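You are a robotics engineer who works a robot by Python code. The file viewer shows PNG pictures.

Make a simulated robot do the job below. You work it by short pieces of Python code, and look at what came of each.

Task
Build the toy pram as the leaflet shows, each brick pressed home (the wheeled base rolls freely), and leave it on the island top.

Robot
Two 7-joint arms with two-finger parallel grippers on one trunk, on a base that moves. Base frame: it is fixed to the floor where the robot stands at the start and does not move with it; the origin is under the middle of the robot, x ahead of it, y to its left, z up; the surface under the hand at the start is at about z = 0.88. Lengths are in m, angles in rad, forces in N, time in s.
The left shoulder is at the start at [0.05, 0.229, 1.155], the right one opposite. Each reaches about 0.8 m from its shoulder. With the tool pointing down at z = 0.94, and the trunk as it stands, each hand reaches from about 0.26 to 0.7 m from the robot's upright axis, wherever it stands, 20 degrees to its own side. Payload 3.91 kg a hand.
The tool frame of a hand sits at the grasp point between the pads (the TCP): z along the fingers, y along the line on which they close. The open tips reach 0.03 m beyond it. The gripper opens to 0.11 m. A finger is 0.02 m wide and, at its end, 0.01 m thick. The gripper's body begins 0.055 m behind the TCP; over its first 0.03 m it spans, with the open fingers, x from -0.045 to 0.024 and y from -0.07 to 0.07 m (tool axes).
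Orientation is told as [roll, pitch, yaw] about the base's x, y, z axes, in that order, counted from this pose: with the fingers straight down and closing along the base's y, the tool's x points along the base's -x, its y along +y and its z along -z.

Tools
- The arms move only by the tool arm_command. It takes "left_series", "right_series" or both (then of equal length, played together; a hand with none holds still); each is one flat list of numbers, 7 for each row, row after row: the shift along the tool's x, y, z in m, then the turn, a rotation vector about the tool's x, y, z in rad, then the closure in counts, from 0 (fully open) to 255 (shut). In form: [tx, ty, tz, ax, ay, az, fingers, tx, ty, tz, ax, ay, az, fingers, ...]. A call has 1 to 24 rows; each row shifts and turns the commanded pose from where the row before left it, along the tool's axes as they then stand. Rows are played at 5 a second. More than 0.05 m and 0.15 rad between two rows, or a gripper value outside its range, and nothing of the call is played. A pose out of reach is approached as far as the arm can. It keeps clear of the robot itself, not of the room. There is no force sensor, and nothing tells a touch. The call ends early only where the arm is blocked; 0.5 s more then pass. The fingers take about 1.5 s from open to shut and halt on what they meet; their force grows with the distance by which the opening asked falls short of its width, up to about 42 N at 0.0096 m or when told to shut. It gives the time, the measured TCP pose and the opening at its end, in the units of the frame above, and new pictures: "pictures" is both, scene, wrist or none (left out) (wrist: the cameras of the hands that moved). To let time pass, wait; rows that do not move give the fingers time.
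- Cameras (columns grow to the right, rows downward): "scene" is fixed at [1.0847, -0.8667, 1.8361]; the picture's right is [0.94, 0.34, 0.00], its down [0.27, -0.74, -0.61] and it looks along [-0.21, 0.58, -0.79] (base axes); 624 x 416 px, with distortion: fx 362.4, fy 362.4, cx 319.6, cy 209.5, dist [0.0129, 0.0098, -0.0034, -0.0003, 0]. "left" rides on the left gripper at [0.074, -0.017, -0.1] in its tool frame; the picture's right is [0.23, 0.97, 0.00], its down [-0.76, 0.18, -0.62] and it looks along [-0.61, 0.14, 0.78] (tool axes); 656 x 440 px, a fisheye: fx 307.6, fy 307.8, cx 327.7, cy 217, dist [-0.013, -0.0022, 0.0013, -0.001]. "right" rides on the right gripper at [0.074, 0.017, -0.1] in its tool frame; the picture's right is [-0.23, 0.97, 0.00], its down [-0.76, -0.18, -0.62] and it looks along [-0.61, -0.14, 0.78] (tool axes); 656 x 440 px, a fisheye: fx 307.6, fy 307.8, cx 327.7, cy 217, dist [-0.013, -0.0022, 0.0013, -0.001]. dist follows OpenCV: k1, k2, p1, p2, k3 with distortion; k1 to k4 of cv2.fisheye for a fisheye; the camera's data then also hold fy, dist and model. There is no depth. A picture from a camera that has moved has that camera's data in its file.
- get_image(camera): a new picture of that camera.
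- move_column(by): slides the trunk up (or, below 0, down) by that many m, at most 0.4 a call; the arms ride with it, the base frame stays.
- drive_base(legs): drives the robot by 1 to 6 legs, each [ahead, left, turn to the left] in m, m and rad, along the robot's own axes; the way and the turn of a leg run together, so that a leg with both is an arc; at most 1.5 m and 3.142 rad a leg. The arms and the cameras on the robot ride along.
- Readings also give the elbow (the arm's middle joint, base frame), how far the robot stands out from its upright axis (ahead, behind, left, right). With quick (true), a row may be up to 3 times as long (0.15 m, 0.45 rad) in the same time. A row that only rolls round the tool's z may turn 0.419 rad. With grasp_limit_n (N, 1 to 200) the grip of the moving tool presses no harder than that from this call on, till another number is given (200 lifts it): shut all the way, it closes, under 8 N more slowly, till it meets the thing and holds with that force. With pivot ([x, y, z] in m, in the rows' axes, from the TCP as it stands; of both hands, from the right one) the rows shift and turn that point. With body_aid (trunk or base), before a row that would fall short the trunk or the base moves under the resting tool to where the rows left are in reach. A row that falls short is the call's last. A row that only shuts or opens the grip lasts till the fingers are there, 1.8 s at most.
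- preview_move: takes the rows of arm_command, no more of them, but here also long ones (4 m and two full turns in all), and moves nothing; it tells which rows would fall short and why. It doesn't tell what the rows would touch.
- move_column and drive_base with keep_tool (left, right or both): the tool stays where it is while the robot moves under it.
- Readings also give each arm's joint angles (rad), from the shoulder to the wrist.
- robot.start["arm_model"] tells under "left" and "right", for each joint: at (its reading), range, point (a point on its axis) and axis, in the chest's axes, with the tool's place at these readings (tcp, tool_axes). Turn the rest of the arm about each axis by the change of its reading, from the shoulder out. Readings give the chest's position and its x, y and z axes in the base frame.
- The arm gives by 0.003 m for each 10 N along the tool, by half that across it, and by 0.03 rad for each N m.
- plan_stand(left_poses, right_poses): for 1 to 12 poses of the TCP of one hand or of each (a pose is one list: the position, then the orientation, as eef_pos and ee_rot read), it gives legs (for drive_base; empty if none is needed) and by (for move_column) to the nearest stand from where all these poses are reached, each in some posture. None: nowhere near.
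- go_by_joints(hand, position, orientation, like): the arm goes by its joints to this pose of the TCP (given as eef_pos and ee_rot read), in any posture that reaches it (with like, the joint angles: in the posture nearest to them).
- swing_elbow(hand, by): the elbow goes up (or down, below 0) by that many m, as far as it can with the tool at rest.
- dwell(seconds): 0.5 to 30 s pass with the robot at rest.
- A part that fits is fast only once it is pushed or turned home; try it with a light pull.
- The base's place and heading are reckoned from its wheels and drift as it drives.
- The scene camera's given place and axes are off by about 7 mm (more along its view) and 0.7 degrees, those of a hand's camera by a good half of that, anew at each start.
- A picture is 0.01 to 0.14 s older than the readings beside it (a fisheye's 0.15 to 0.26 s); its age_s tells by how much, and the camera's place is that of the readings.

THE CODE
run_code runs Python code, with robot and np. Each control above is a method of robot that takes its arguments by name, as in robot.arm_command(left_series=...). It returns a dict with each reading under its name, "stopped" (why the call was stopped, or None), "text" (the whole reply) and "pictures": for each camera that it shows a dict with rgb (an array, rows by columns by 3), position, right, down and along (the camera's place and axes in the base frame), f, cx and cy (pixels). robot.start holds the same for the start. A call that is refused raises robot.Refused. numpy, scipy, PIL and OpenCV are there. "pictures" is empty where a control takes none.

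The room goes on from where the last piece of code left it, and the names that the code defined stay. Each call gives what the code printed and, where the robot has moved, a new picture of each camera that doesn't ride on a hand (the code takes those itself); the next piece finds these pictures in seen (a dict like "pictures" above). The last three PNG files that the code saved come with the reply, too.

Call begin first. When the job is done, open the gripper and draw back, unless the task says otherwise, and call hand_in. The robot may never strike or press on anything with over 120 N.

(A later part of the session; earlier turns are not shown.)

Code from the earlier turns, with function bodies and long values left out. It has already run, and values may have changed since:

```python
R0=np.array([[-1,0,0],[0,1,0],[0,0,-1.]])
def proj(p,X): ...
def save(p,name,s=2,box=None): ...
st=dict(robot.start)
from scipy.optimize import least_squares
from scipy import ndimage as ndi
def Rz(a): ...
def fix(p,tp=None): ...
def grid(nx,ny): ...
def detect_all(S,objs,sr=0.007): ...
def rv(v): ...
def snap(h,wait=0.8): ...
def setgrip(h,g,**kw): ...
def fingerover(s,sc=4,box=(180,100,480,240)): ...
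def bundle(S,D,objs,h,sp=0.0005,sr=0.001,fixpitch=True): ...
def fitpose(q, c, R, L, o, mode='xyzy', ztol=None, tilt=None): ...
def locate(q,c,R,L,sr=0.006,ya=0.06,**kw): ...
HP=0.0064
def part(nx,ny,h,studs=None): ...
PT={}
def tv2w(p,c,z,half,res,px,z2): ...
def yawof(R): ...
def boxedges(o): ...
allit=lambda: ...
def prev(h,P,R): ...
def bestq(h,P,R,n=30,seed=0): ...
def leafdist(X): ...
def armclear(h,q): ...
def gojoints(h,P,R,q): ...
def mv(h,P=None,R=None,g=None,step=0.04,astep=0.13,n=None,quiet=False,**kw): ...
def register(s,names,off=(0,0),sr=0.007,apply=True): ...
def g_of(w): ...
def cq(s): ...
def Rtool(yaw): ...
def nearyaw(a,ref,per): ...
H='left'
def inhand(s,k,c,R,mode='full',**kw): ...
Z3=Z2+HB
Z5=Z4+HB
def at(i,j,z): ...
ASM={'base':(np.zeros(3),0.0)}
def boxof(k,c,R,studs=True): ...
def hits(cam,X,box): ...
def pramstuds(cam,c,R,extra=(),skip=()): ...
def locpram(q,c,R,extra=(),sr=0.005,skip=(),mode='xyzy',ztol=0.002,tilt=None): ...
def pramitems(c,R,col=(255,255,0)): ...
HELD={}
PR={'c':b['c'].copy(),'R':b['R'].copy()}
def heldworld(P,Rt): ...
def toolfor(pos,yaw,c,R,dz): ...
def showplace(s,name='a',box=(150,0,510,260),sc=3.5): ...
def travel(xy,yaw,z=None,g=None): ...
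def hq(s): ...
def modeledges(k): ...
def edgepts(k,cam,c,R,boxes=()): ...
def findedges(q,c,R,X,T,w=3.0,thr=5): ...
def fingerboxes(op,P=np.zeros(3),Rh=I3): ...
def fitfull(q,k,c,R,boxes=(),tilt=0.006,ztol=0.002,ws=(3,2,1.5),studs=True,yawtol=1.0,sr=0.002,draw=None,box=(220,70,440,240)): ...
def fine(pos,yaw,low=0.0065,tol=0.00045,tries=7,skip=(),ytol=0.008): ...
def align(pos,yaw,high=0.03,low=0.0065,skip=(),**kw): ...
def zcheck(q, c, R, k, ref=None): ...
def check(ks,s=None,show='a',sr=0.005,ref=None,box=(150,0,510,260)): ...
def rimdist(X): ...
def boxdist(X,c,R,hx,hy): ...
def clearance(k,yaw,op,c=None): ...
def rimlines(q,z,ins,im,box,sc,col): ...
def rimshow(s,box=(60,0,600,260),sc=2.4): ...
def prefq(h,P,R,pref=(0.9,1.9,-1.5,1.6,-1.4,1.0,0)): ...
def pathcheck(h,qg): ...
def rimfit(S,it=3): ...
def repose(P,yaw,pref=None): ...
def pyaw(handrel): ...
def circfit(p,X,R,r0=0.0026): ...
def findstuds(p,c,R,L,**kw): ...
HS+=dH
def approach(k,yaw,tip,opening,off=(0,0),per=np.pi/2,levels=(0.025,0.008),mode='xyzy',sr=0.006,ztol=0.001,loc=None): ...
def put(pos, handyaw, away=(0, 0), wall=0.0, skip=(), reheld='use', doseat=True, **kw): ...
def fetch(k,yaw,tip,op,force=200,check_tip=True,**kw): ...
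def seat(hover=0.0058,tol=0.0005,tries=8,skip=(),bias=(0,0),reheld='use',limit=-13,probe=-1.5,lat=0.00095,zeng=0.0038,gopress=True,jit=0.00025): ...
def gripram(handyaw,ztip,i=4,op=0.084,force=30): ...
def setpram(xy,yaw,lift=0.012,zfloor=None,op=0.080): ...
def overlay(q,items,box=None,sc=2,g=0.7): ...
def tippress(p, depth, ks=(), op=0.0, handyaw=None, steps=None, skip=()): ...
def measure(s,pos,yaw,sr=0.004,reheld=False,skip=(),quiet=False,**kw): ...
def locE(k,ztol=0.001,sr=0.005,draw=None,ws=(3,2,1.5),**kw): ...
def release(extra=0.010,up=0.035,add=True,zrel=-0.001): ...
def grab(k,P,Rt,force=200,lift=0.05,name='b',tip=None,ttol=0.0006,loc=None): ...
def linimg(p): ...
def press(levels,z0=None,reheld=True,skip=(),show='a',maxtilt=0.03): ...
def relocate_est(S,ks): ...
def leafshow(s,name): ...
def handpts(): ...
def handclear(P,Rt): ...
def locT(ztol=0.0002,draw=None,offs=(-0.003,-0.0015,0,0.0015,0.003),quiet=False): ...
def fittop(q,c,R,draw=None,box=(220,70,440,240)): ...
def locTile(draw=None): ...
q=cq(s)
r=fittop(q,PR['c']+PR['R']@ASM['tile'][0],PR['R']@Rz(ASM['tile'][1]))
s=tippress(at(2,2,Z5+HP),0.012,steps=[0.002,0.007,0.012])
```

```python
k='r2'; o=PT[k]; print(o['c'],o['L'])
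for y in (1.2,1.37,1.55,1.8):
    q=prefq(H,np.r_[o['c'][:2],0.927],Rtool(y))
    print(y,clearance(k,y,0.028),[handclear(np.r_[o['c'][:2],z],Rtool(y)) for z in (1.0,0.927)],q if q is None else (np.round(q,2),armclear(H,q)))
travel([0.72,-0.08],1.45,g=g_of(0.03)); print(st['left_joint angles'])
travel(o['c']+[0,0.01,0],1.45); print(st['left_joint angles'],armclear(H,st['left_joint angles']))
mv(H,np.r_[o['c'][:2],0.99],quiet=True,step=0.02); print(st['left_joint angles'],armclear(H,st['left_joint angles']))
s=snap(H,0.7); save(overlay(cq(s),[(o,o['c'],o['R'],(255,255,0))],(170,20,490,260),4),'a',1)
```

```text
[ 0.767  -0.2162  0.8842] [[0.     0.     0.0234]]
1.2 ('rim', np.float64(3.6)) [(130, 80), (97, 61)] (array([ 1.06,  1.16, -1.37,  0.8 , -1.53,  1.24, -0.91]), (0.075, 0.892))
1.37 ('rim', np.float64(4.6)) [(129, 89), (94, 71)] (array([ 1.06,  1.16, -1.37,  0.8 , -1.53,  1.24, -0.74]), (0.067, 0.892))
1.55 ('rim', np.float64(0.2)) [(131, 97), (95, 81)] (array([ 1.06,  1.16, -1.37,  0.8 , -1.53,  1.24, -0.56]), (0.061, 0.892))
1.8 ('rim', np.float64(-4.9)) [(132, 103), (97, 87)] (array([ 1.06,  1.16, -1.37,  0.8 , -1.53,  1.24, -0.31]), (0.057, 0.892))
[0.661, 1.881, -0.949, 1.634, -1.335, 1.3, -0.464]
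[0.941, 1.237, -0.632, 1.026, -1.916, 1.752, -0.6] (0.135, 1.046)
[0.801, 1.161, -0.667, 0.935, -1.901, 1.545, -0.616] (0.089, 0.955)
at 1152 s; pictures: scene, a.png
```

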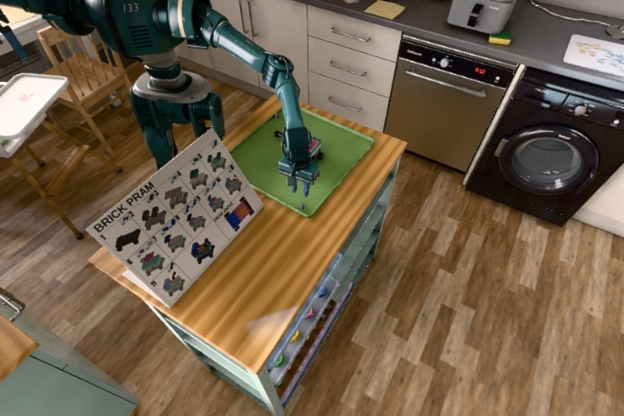

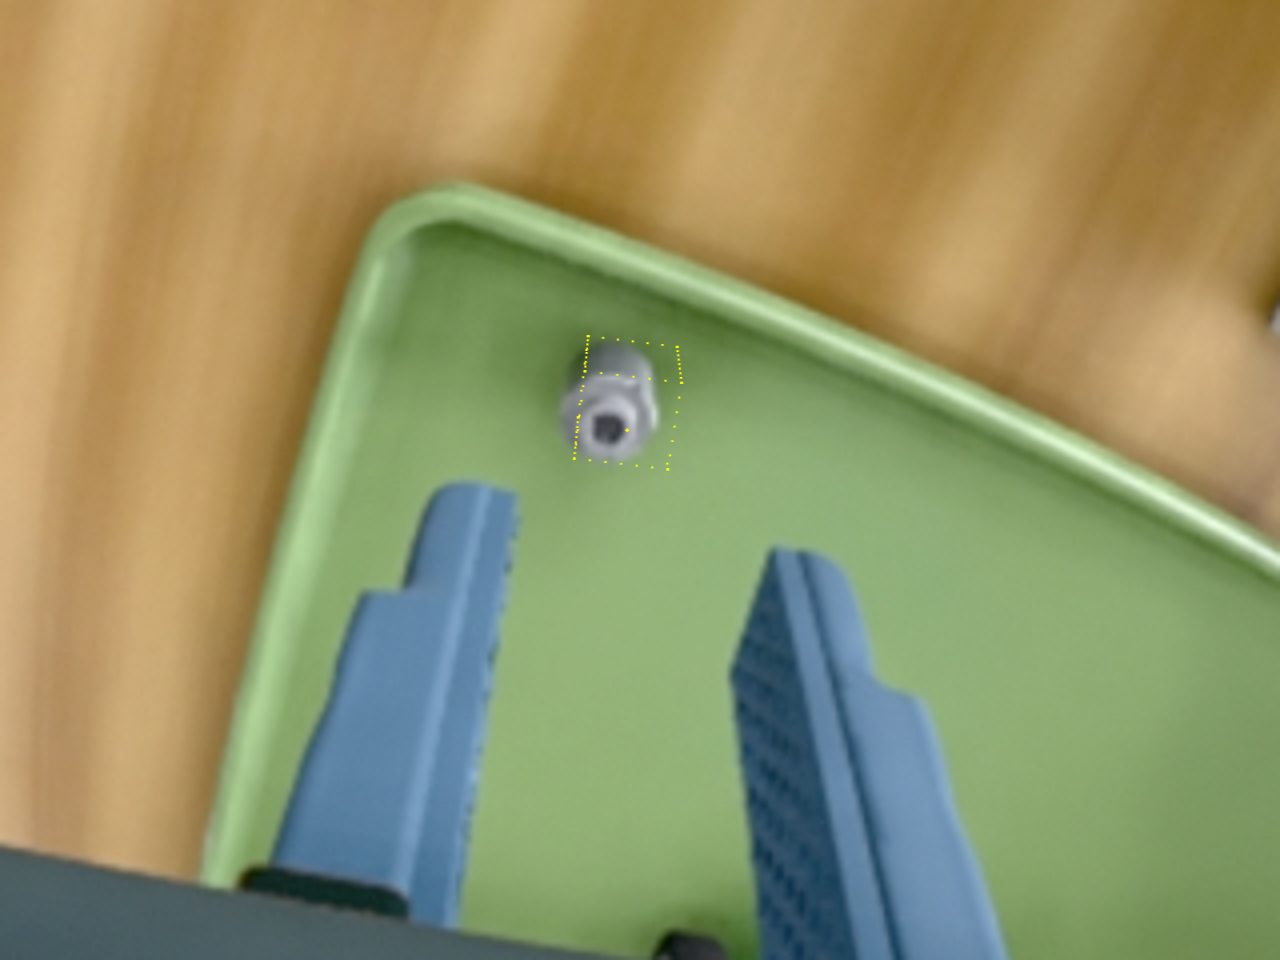

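```python
def locR(k,draw=None,sr=0.005):
    def f(q,c,R):
        o=PT[k]; c0=np.array(c,float); S=findstuds(q,c0,R,o['L'],sr=sr,ya=0)
        if not len(S): return None
        x=least_squares(lambda x:proj(q,o['L']+c0+np.r_[x,0]).ravel()-S[0,1:3],[0,0],x_scale=0.001).x; c1=c0+np.r_[x,0]
        P,Rt=(np.zeros(3),R0) if abs(q['position'][2])<0.3 else q['cmd']
        try:
            cc,RR,inf=fitfull(q,k,c1,R,fingerboxes(q['open'],P,Rt@R0.T),tilt=1e-5,ztol=0.00002,draw=draw,ws=(2,1.5),sr=0.001); print('    edge fit - stud fit mm',np.round((cc-c1)*1000,2),inf)
        except Exception as e: print('edge',e)
        return c1,R,S,np.zeros(1)
    return f
r=locR(k,'b')(cq(s),o['c'],o['R']); print(r[0]); o['c']=r[0]
print([(y,clearance(k,y,0.028)) for y in (1.1,1.2,1.3,1.4)])
P,Rt=approach(k,1.3,0.0115,0.028,per=None,levels=(0.015,0.008),loc=locR(k,'b'))
print(st['left_joint angles'],armclear(H,st['left_joint angles']))
```

```text
edge fit - stud fit mm [ 0.03 -0.03 -0.  ] {'ne': 50, 'ns': 1, 'e': 0.33, 's': 0.04}
[ 0.77   -0.2161  0.8842]
[(1.1, ('rim', np.float64(2.0))), (1.2, ('rim', np.float64(4.4))), (1.3, ('rim', np.float64(7.0))), (1.4, ('rim', np.float64(4.7)))]
Traceback (most recent call last):
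  File "code127", line 14, in <module>
    P,Rt=approach(k,1.3,0.0115,0.028,per=None,levels=(0.015,0.008),loc=locR(k,'b'))
         ~~~~~~~~^^^^^^^^^^^^^^^^^^^^^^^^^^^^^^^^^^^^^^^^^^^^^^^^^^^^^^^^^^^^^^^^^^
  File "code62", line 19, in approach
    if res is None: save(overlay(cq(s),[(o,c,R,(255,255,0))],(170,40,490,260),4),'a',1); raise RuntimeError('not seen')
                                                                                         ^^^^^^^^^^^^^^^^^^^^^^^^^^^^^^
RuntimeError: not seen
at 1155 s; pictures: scene, b.png, a.png
```

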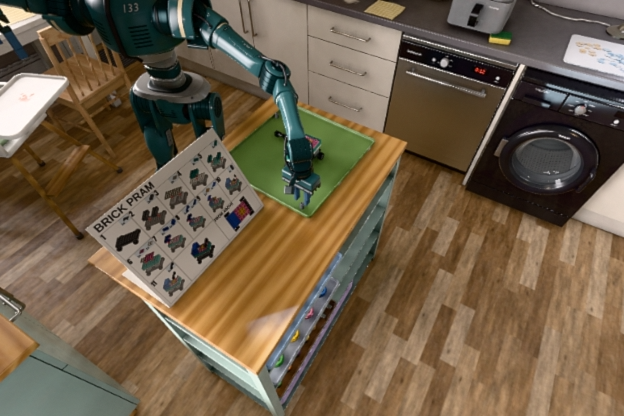

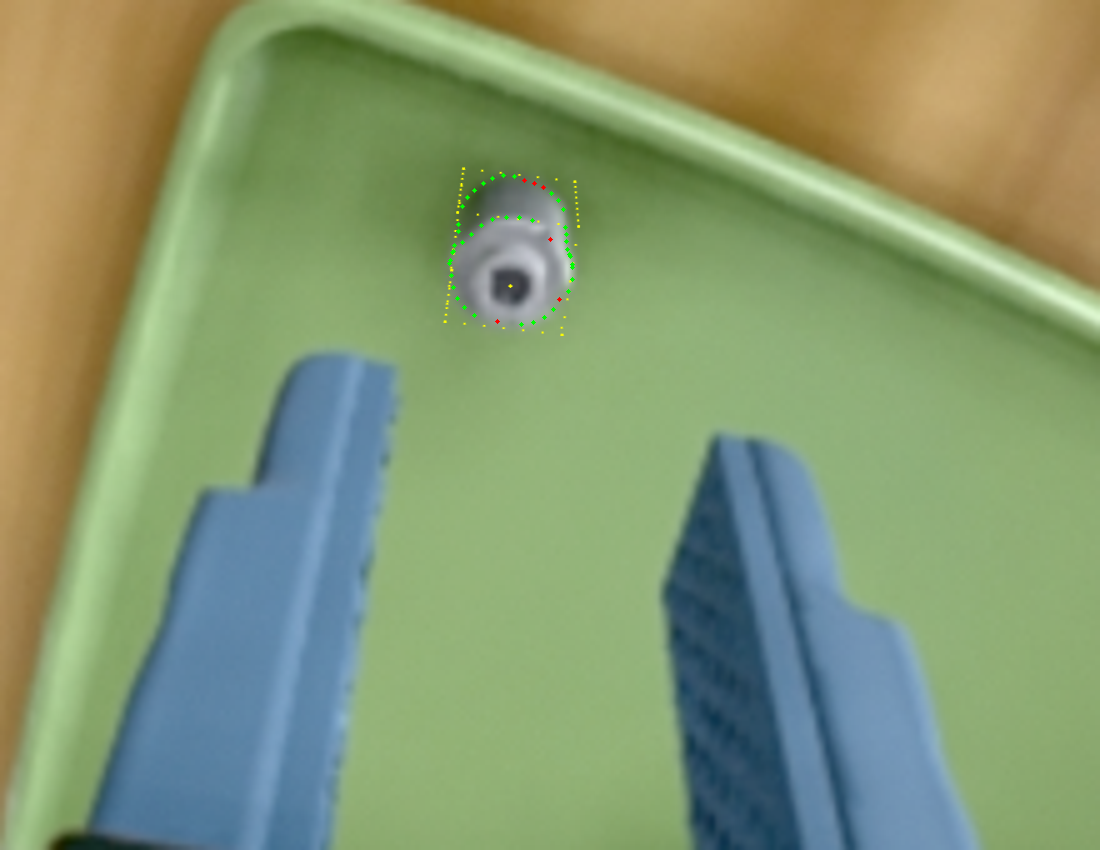

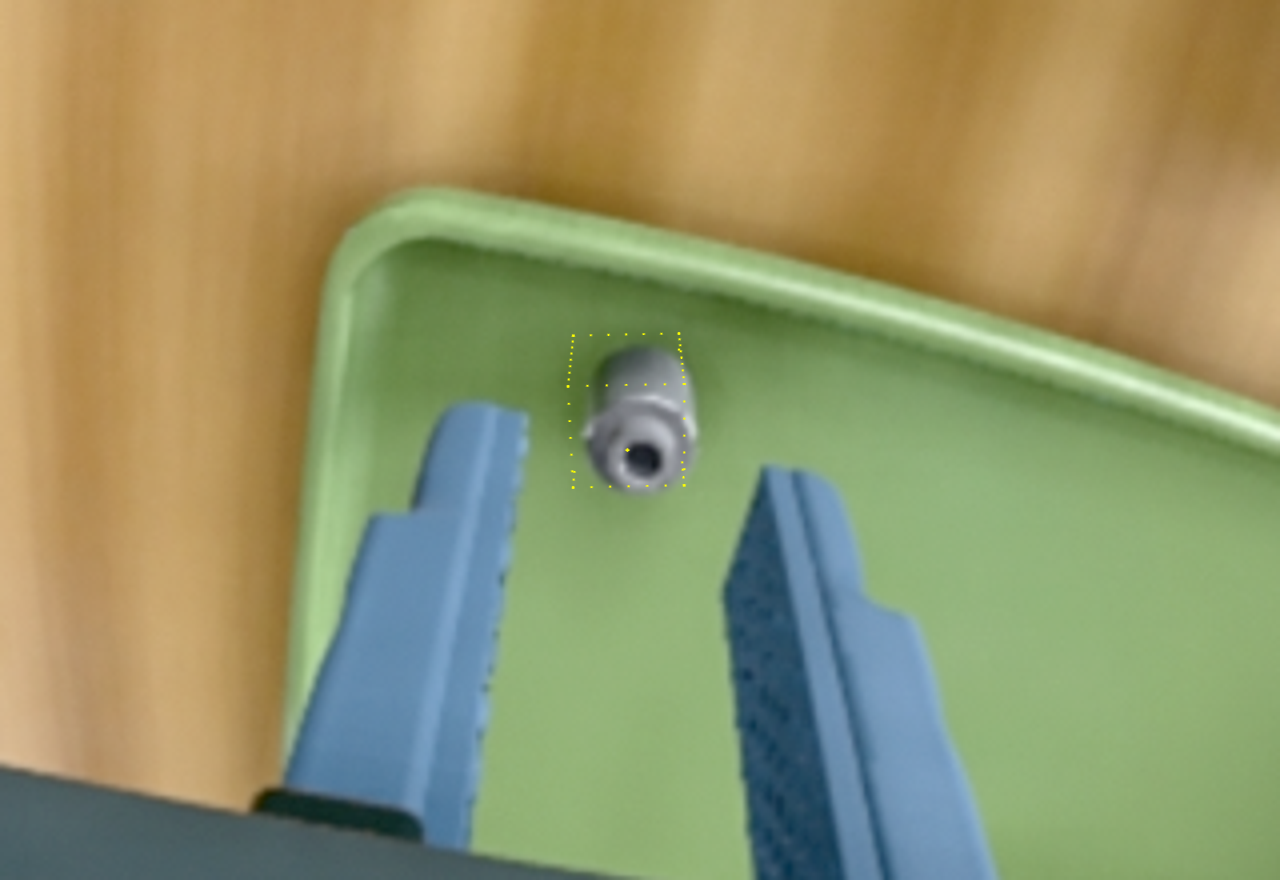

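```python
s=snap(H,0.5); print(np.round((s['tool'][0]-s['cmd'][0])*1000,1))
for sr in (0.003,0.005,0.007): print(findstuds(cq(s),o['c'],o['R'],o['L'],sr=sr,ya=0), findstuds(fix(s),o['c'],o['R'],o['L'],sr=sr,ya=0))
```

```text
[ 0.6 -1.4 -0.8]
[] [[  0.     330.6671 154.0179   1.2093]]
[] []
[] []
at 1156 s; pictures: scene
```

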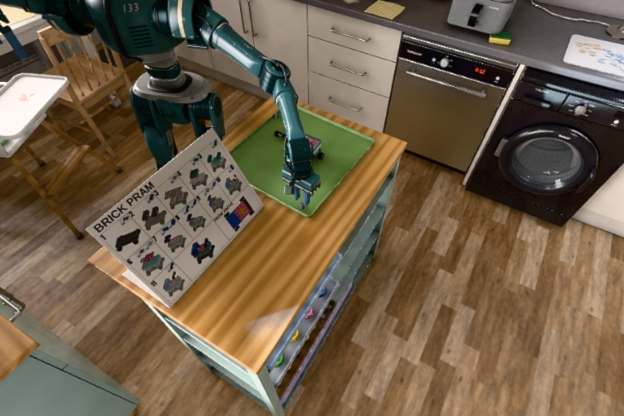

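```python
def locR(k,draw=None,rad=12):
    def f(q,c,R):
        o=PT[k]; c0=np.array(c,float); u=proj(q,o['L']+c0)[0]
        g=q['rgb'].astype(float); g1=g.mean(2); sc=ndi.gaussian_filter(g1,2.5)-ndi.gaussian_filter(g1,6)+0.7*ndi.gaussian_filter(g.max(2)-g.min(2),2.5)
        yy,xx=np.mgrid[:g1.shape[0],:g1.shape[1]]; sc[np.hypot(xx-u[0],yy-u[1])>rad]=1e3; v,uu=np.unravel_index(sc.argmin(),sc.shape)
        sol=lambda px:c0+np.r_[least_squares(lambda x:proj(q,o['L']+c0+np.r_[x,0]).ravel()-px,[0,0],x_scale=0.001).x,0]
        c1=sol(np.array([uu,v],float)); S=findstuds(q,c1,R,o['L'],sr=0.0012,ya=0)
        if not len(S): return None
        c1=sol(S[0,1:3])
        P,Rt=(np.zeros(3),R0) if abs(q['position'][2])<0.3 else q['cmd']
        try:
            cc,RR,inf=fitfull(q,k,c1,R,fingerboxes(q['open'],P,Rt@R0.T),tilt=1e-5,ztol=0.00002,draw=draw,ws=(2,1.5),studs=False); print('    edge fit - stud fit mm',np.round((cc-c1)*1000,2),inf)
        except Exception as e: print('edge',e)
        return c1,R,S,np.zeros(1)
    return f
r=locR(k,'b')(cq(s),o['c'],o['R']); print(r[0]); o['c']=r[0]
P,Rt=approach(k,1.3,0.0115,0.028,per=None,levels=(0.006,0.008),loc=locR(k,'b'))
print(st['left_joint angles'],armclear(H,st['left_joint angles']))
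```

```text
edge fit - stud fit mm [ 0.19  0.17 -0.  ] {'ne': 49, 'ns': 0, 'e': 0.38, 's': 0}
[ 0.7678 -0.2148  0.8842]
    edge fit - stud fit mm [ 0.14  0.22 -0.  ] {'ne': 44, 'ns': 0, 'e': 0.28, 's': 0}
r2 dz 0.018 corr mm [0.2 0.2 0. ] yaw -0.0 n 1 px 0.0
    edge fit - stud fit mm [ 0.16  0.29 -0.  ] {'ne': 42, 'ns': 0, 'e': 0.3, 's': 0}
r2 dz 0.008 corr mm [ 0.1 -0.3  0. ] yaw -0.0 n 1 px 0.0
[0.763, 1.087, -0.7, 0.808, -1.906, 1.424, -0.827] (0.075, 0.9)
at 1160 s; pictures: scene, b.png, a.png
```

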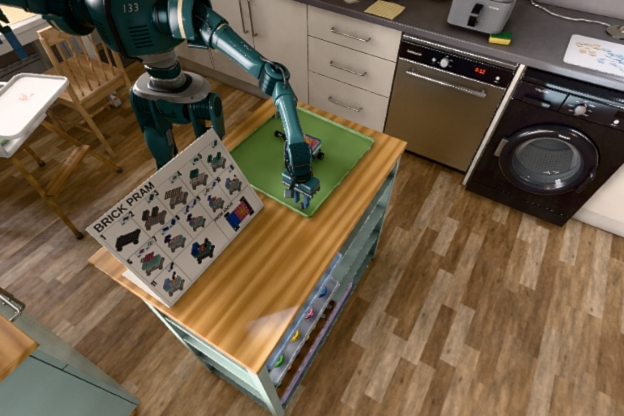

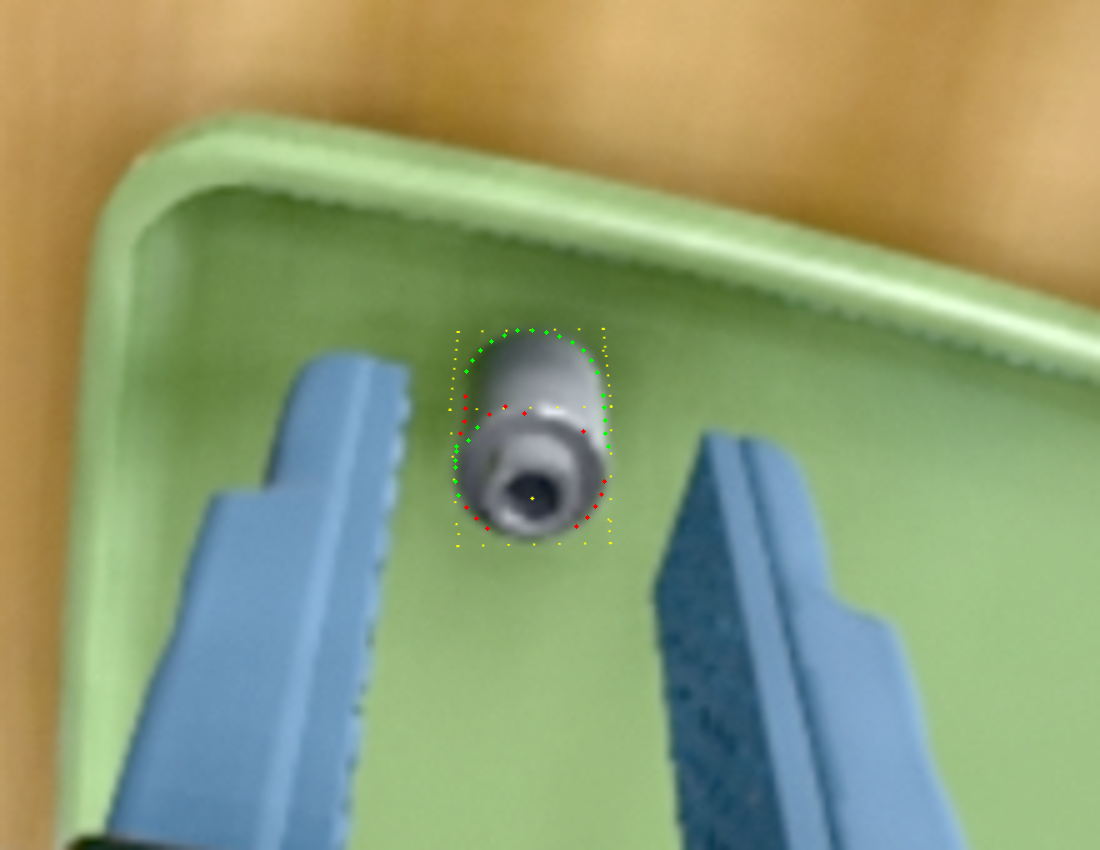

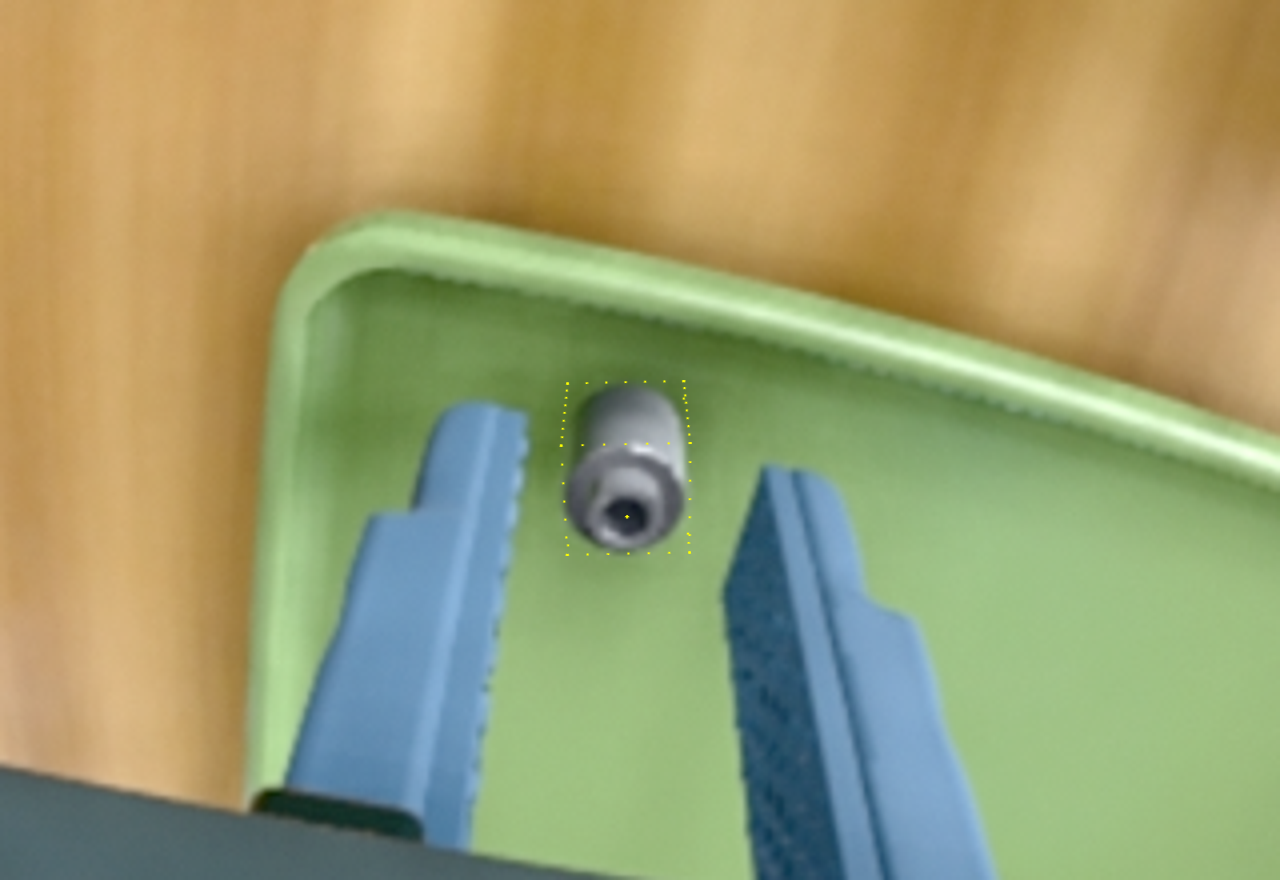

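```python
s=grab(k,P,Rt,force=20,tip=0.0115,ttol=0.001,loc=locR(k,'c',rad=8))
print(HELD)
```

```text
edge fit - stud fit mm [ 0.38 -0.06 -0.  ] {'ne': 41, 'ns': 0, 'e': 0.43, 's': 0}
before closing [ -0.87  -1.25 -42.09] tips over underside 11.19 by reading 11.19 1
opening 0.0144
    edge fit - stud fit mm [0.69 0.01 0.  ] {'ne': 23, 'ns': 0, 'e': 0.33, 's': 0}
in hand (edges) [ -0.96   0.14 -42.09] 0.0
opening 0.0144 expected [ -0.9   0.2 -42.1]
{'k': 'r2', 'c': array([-0.001 ,  0.0001, -0.0421]), 'R': array([[1., 0., 0.],
       [0., 1., 0.],
       [0., 0., 1.]])}
at 1165 s; pictures: scene, c.png, b.png
```

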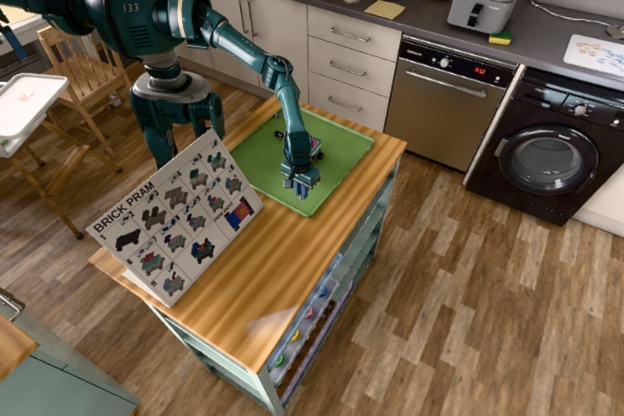

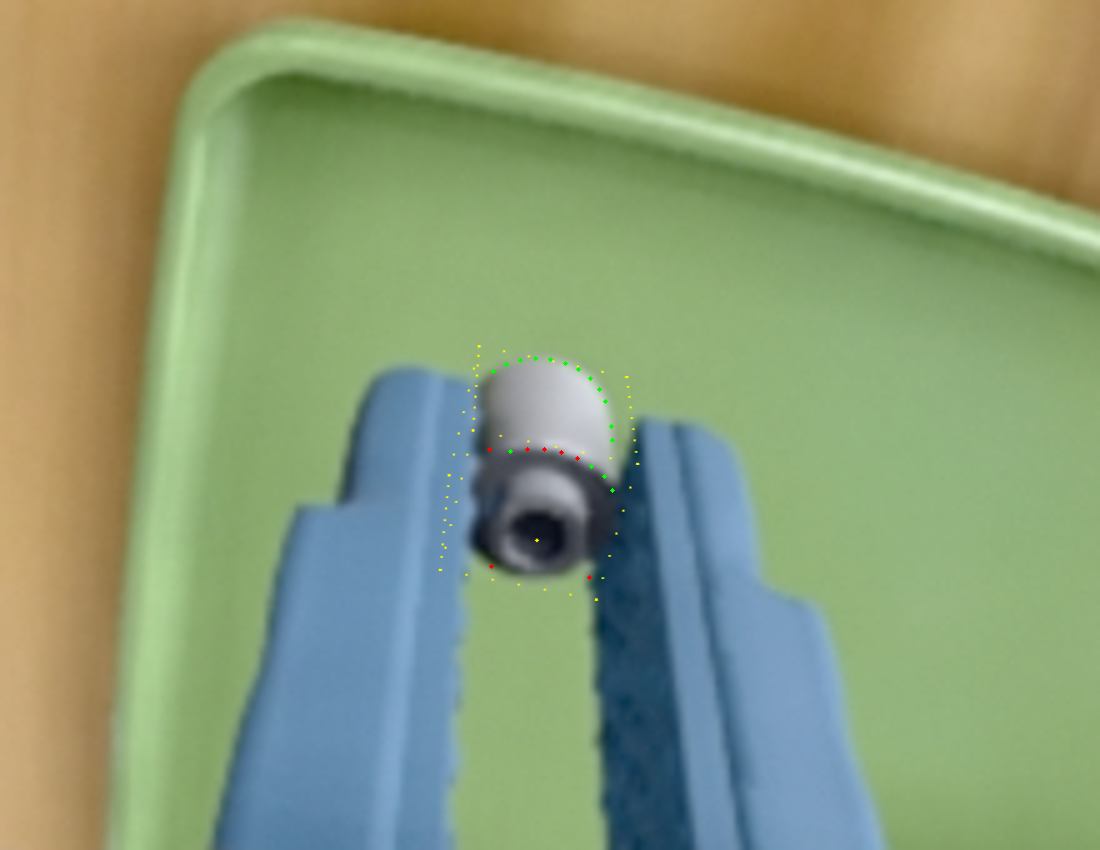

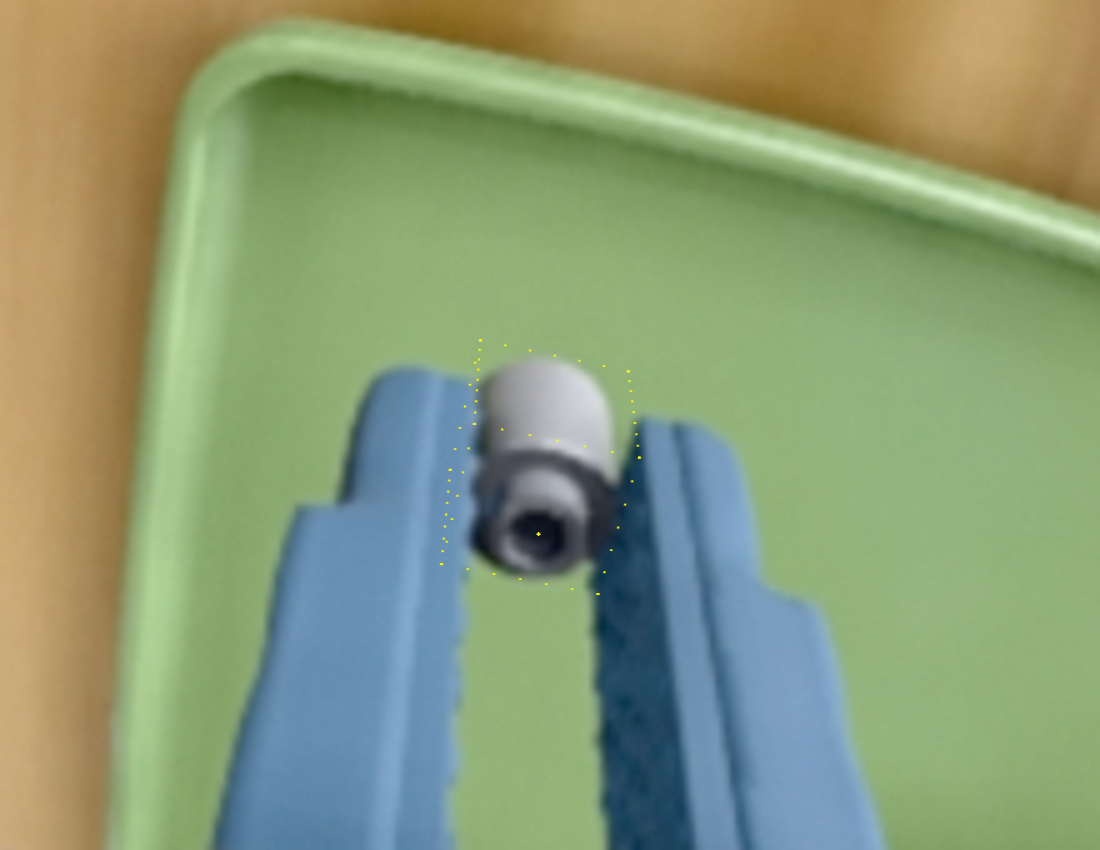

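```python
travel([0.76,-0.17],1.3); travel([0.745,0.03],1.37)
s=snap(H,0.5); r=locR(k,rad=6)(hq(s),HELD['c'],HELD['R']); print(np.round(r[0]*1000,2)); HELD['c']=r[0]
s=put(at(7.5,0.5,Z3),1.37,away=(0.001,0),wall=HP+HS,reheld=False,gopress=False,probe=1.8,tries=5)
print(HELD['ok'])
r=locR(k,rad=6)(hq(s),HELD['c'],HELD['R']); print(np.round(r[0]*1000,2))
```

```text
edge fit - stud fit mm [ 0.49 -0.09 -0.  ] {'ne': 20, 'ns': 0, 'e': 0.16, 's': 0}
[ -0.97   0.22 -42.09]
q [ 0.72  2.15 -1.27  1.69 -1.16  1.11 -0.83]
err i,j,z mm [ 1.66 -0.05 29.57] yaw 0.0018 n 20 px 0.2 pram [706.1 -19.7 883.5] 1.376 
err i,j,z mm [ 1.06 -1.49 14.2 ] yaw 0.0009 n 18 px 0.2 pram [704.6 -19.5 883.9] 1.376 
err i,j,z mm [ 0.51 -0.52 14.09] yaw 0.0013 n 18 px 0.23 pram [704.6 -18.9 884. ] 1.374 
err i,j,z mm [ 1.42 -0.1  13.24] yaw 0.0014 n 18 px 0.24 pram [704.5 -19.5 884.9] 1.373 
hover 6 [ 0.1  -0.29  6.  ] 0.0014
  touch [-0.2  -0.14  2.59] probe [-0.19 -0.06  1.7 ] 0.002
True
    edge fit - stud fit mm [-0.08 -0.09 -0.  ] {'ne': 18, 'ns': 0, 'e': 0.2, 's': 0}
[ -1.03   0.08 -42.09]
at 1186 s; pictures: scene, a.png
```

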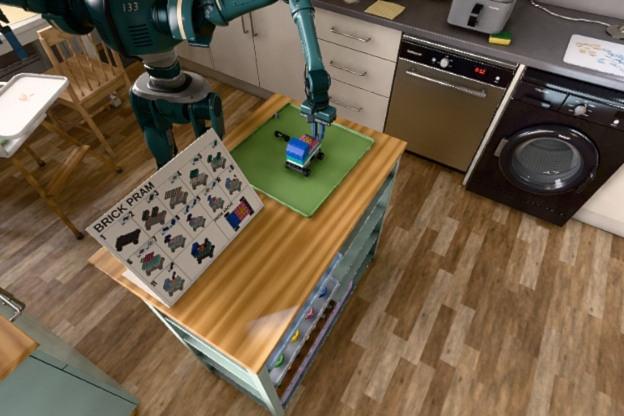

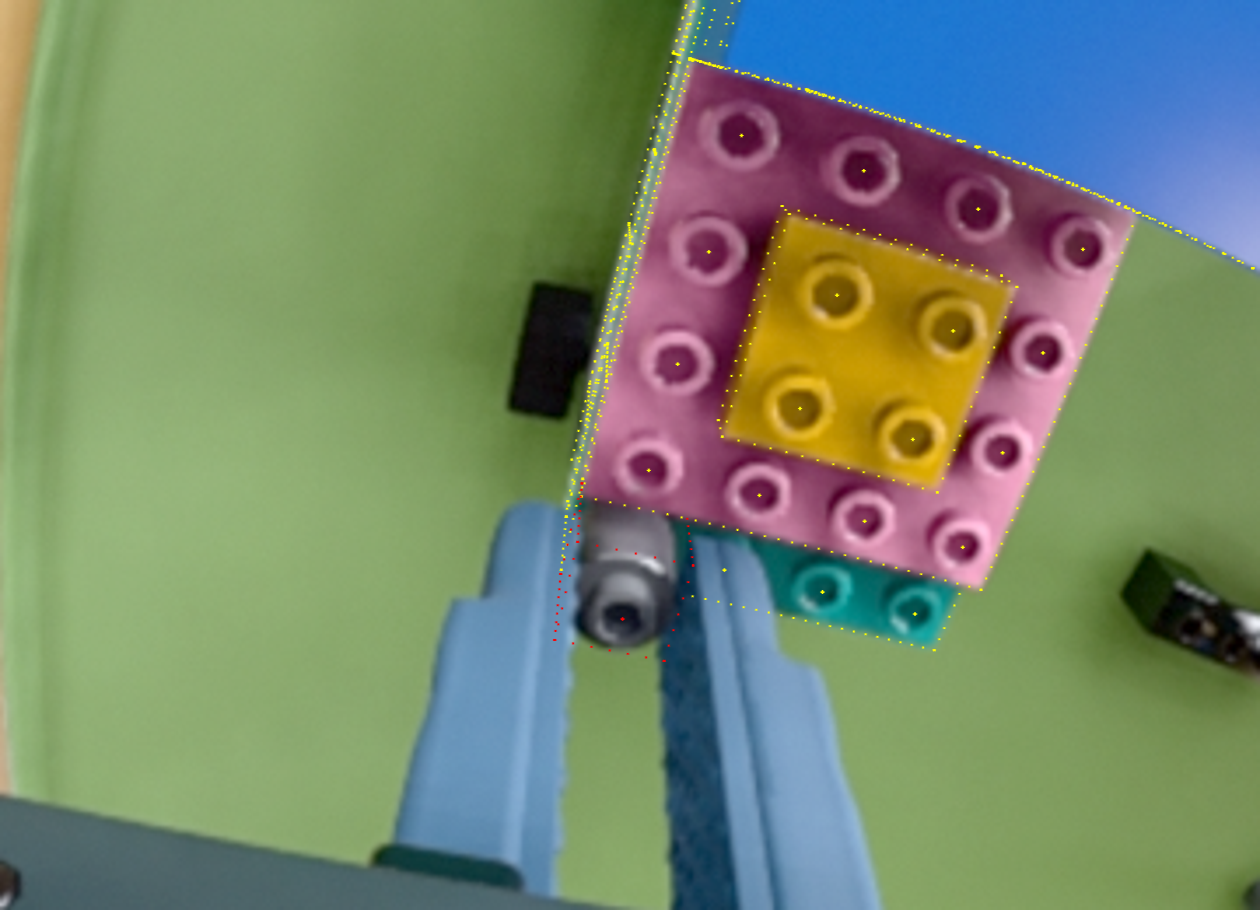

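```python
s=press([0.3,-1.0,-2.2,-3.4],reheld=False,maxtilt=0.02)
r=locR(k,rad=6)(hq(s),HELD['c'],HELD['R']); print(np.round(r[0]*1000,2))
```

```text
cmd 0.3 tilt [-0.011  0.004]: err i,j,z mm [-0.25 -0.22  0.17] yaw 0.0017 n 17 px 0.25 pram [705.3 -18.9 883.4] 1.371 
cmd -1.0 tilt [-0.01   0.007]: err i,j,z mm [-0.23 -0.2   0.07] yaw 0.0021 n 17 px 0.24 pram [705.3 -18.9 882.2] 1.37 
cmd -2.2 tilt [-0.012  0.009]: err i,j,z mm [-0.21 -0.15 -0.06] yaw 0.0018 n 17 px 0.26 pram [705.3 -19.  881.2] 1.371 
cmd -3.4 tilt [-0.01   0.008]: err i,j,z mm [-0.18 -0.14 -0.1 ] yaw 0.0023 n 17 px 0.23 pram [705.3 -19.  880. ] 1.37 
    edge fit - stud fit mm [-0.08 -0.11 -0.  ] {'ne': 18, 'ns': 0, 'e': 0.14, 's': 0}
[ -1.02   0.11 -42.09]
at 1190 s; pictures: scene, a.png
```

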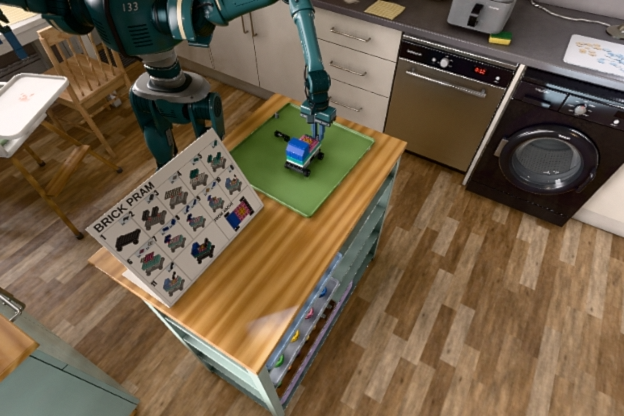

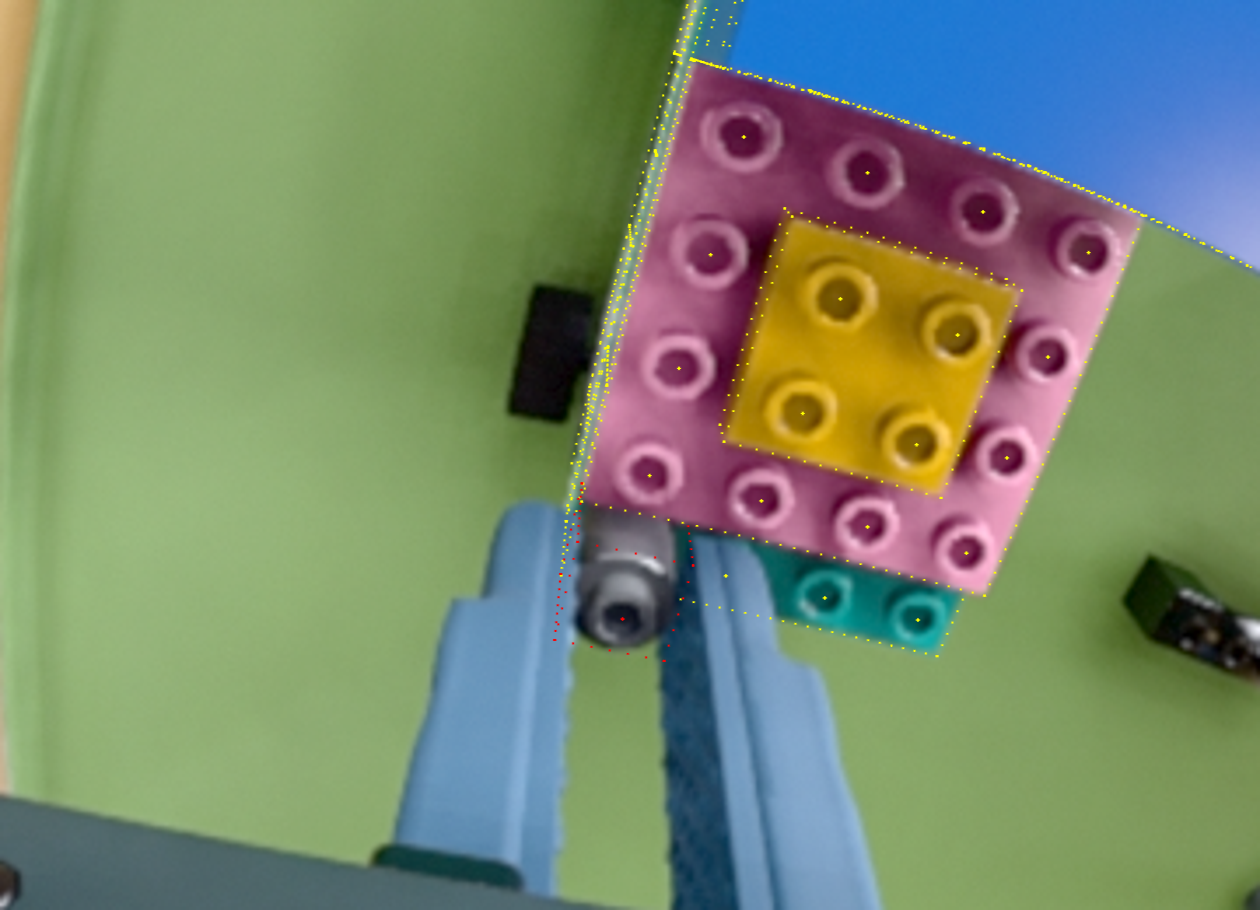

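```python
release(extra=0.010,up=0.035,zrel=0.0005)
s=check(['r2'],box=(170,20,510,300))
k='r1'; o=PT[k]; print(o['c'])
for y in (-0.2,0.5,1.37,2.2,2.95,3.7):
    q=prefq(H,np.r_[o['c'][:2],0.927],Rtool(y))
    print(y,clearance(k,y,0.028),[handclear(np.r_[o['c'][:2],z],Rtool(y)) for z in (1.0,0.927)],q if q is None else (np.round(q,2),armclear(H,q)))
    q=prefq(H,np.r_[o['c'][:2],1.08],Rtool(y)); print('     ',q if q is None else np.round(q,2))
```

```text
pram [704.2 -20.3 884.1] 1.383 tilt [-0.0023  0.0045] n 20 px 0.1 0.36 | read-cmd [ 0.6  0.4 -0.1]
   r2 gap mm, n, nref, px None
[0.5105 0.1866 0.8842]
-0.2 ('rim', np.float64(-3.7)) [(333, 180), (338, 157)] (array([ 0.55,  2.18, -2.13,  2.36,  0.26, -0.29,  2.23]), (0.324, 0.892))
      None
0.5 ('rim', np.float64(-17.1)) [(322, 167), (332, 142)] (array([-0.01,  2.06, -1.79,  2.36, -0.62, -0.36, -2.31]), (0.319, 0.892))
      None
1.37 ('rim', np.float64(-18.1)) [(296, 174), (301, 150)] (array([ 0.23,  2.09, -1.94,  2.36, -0.33, -0.3 , -1.79]), (0.304, 0.892))
      None
2.2 ('rim', np.float64(-16.0)) [(323, 167), (325, 122)] (array([ 0.26,  2.1 , -1.97,  2.36, -0.28, -0.29, -1.02]), (0.316, 0.892))
      None
2.95 ('rim', np.float64(-3.9)) [(335, 182), (341, 142)] (array([ 0.26,  2.1 , -1.97,  2.36, -0.28, -0.29, -0.27]), (0.324, 0.892))
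      None
3.7 ('rim', np.float64(-17.7)) [(321, 173), (330, 149)] (array([ 0.26,  2.1 , -1.97,  2.36, -0.28, -0.29,  0.48]), (0.324, 0.892))
      None
at 1193 s; pictures: scene, a.png
```

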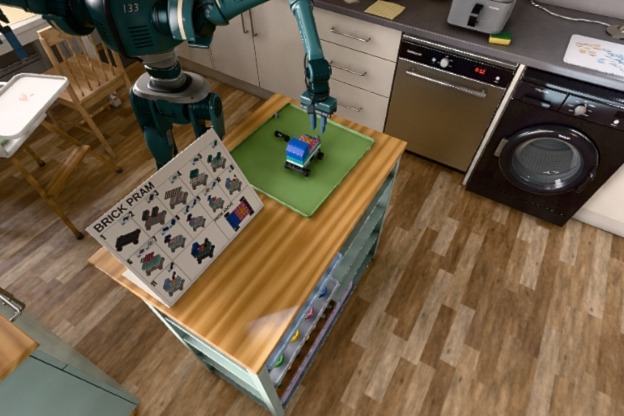

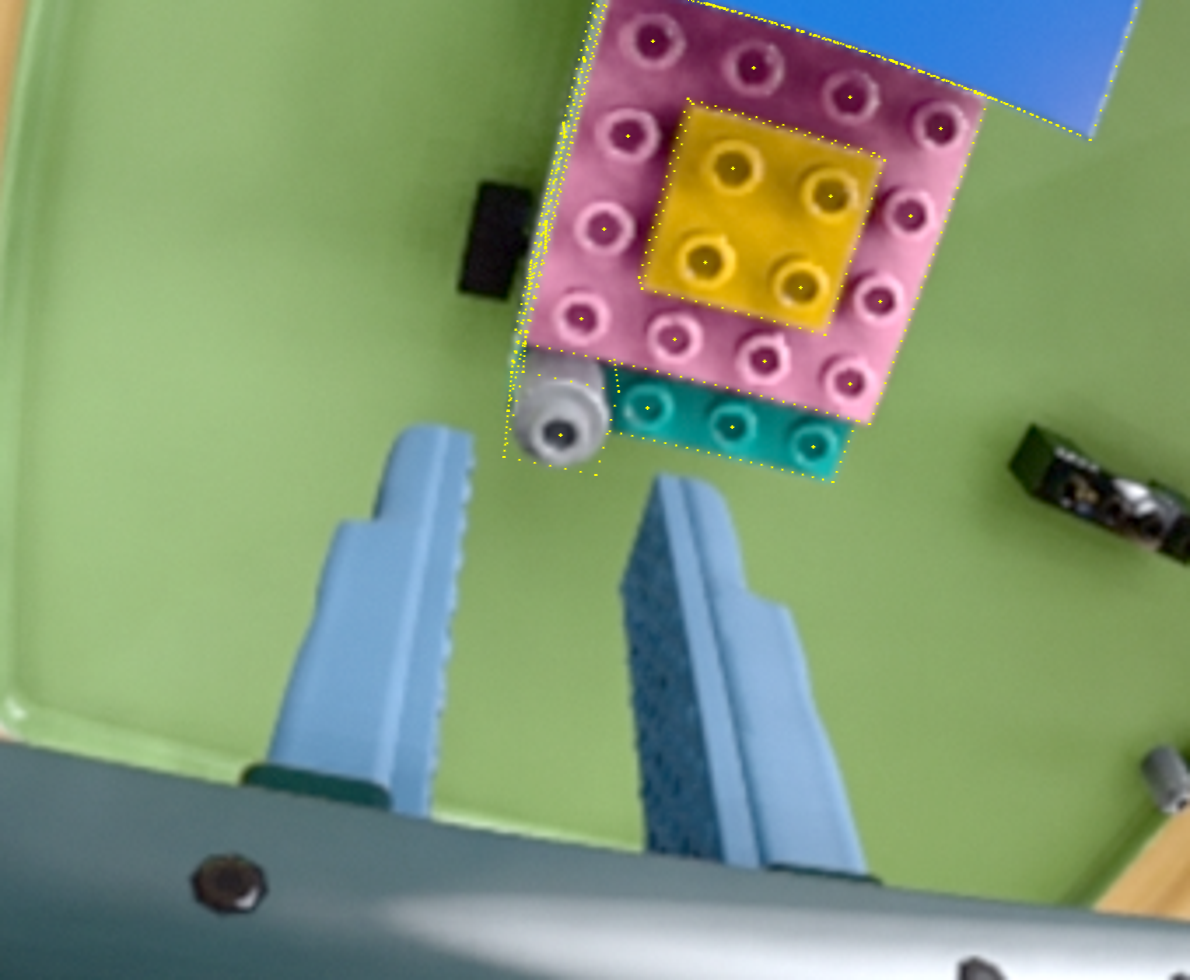

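```python
for P in ([0.66,0.14,1.07],[0.62,0.16,1.02],[0.58,0.17,0.98],[0.54,0.18,0.96],[0.511,0.187,0.96],[0.511,0.187,0.945],[0.511,0.187,0.927]):
    q=prefq(H,np.array(P),Rtool(2.95)); print(P,q if q is None else np.round(q,2),handclear(np.array(P),Rtool(2.95)))
travel([0.68,0.13],2.95,z=1.075,g=g_of(0.03)); print(st['left_joint angles'])
mv(H,np.array([0.63,0.16,1.02]),quiet=True,step=0.02); print(st['left_joint angles'])
print(prev(H,np.array([0.56,0.177,0.965]),Rtool(2.95)))
print(prev(H,np.array([0.511,0.187,0.95]),Rtool(2.95)))
```

```text
[0.66, 0.14, 1.07] [ 0.84  2.51 -1.58  2.05 -1.19  0.92  0.64] (315, 154)
[0.62, 0.16, 1.02] [ 0.39  2.44 -1.7   2.17 -0.93  0.39  0.45] (326, 127)
[0.58, 0.17, 0.98] [ 0.38  2.34 -1.82  2.26 -1.4   0.2   0.88] (328, 127)
[0.54, 0.18, 0.96] [ 0.19  2.24 -1.85  2.35 -0.19 -0.12 -0.33] (334, 141)
[0.511, 0.187, 0.96] [ 0.21  2.23 -1.92  2.43 -0.34 -0.22 -0.23] (338, 157)
[0.511, 0.187, 0.945] [ 0.24  2.17 -1.95  2.4  -0.28 -0.25 -0.28] (340, 149)
[0.511, 0.187, 0.927] [ 0.26  2.1  -1.97  2.36 -0.28 -0.29 -0.27] (342, 142)
[0.545, 2.468, -1.524, 1.981, -0.925, 0.745, 0.478]
[0.503, 2.436, -1.723, 2.133, -1.049, 0.466, 0.532]
every row is in reach
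every row is in reach
at 1198 s; pictures: scene
```

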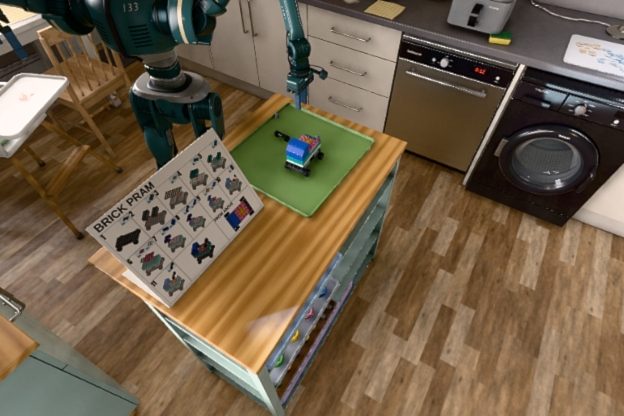

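```python
mv(H,np.array([0.57,0.175,0.975]),quiet=True,step=0.015); print(st['left_joint angles'])
mv(H,np.array([0.53,0.183,0.962]),quiet=True,step=0.01); print(st['left_joint angles'])
mv(H,np.array([0.513,0.187,0.958]),quiet=True,step=0.007); print(st['left_joint angles'],st['left_eef_pos'],st['left_ee_rot'])
s=snap(H,0.7); save(overlay(cq(s),[(o,o['c'],o['R'],(255,255,0))],(170,20,490,260),4),'a',1)
```

```text
[0.134, 2.288, -1.759, 2.283, -1.276, -0.01, 0.812]
[-0.23, 2.192, -1.648, 2.382, -1.031, -0.342, 0.62]
[-0.286, 2.157, -1.644, 2.419, -0.965, -0.426, 0.541] [0.5125, 0.1876, 0.9581] [-0.002, 0.002, 2.953]
at 1203 s; pictures: scene, a.png
```

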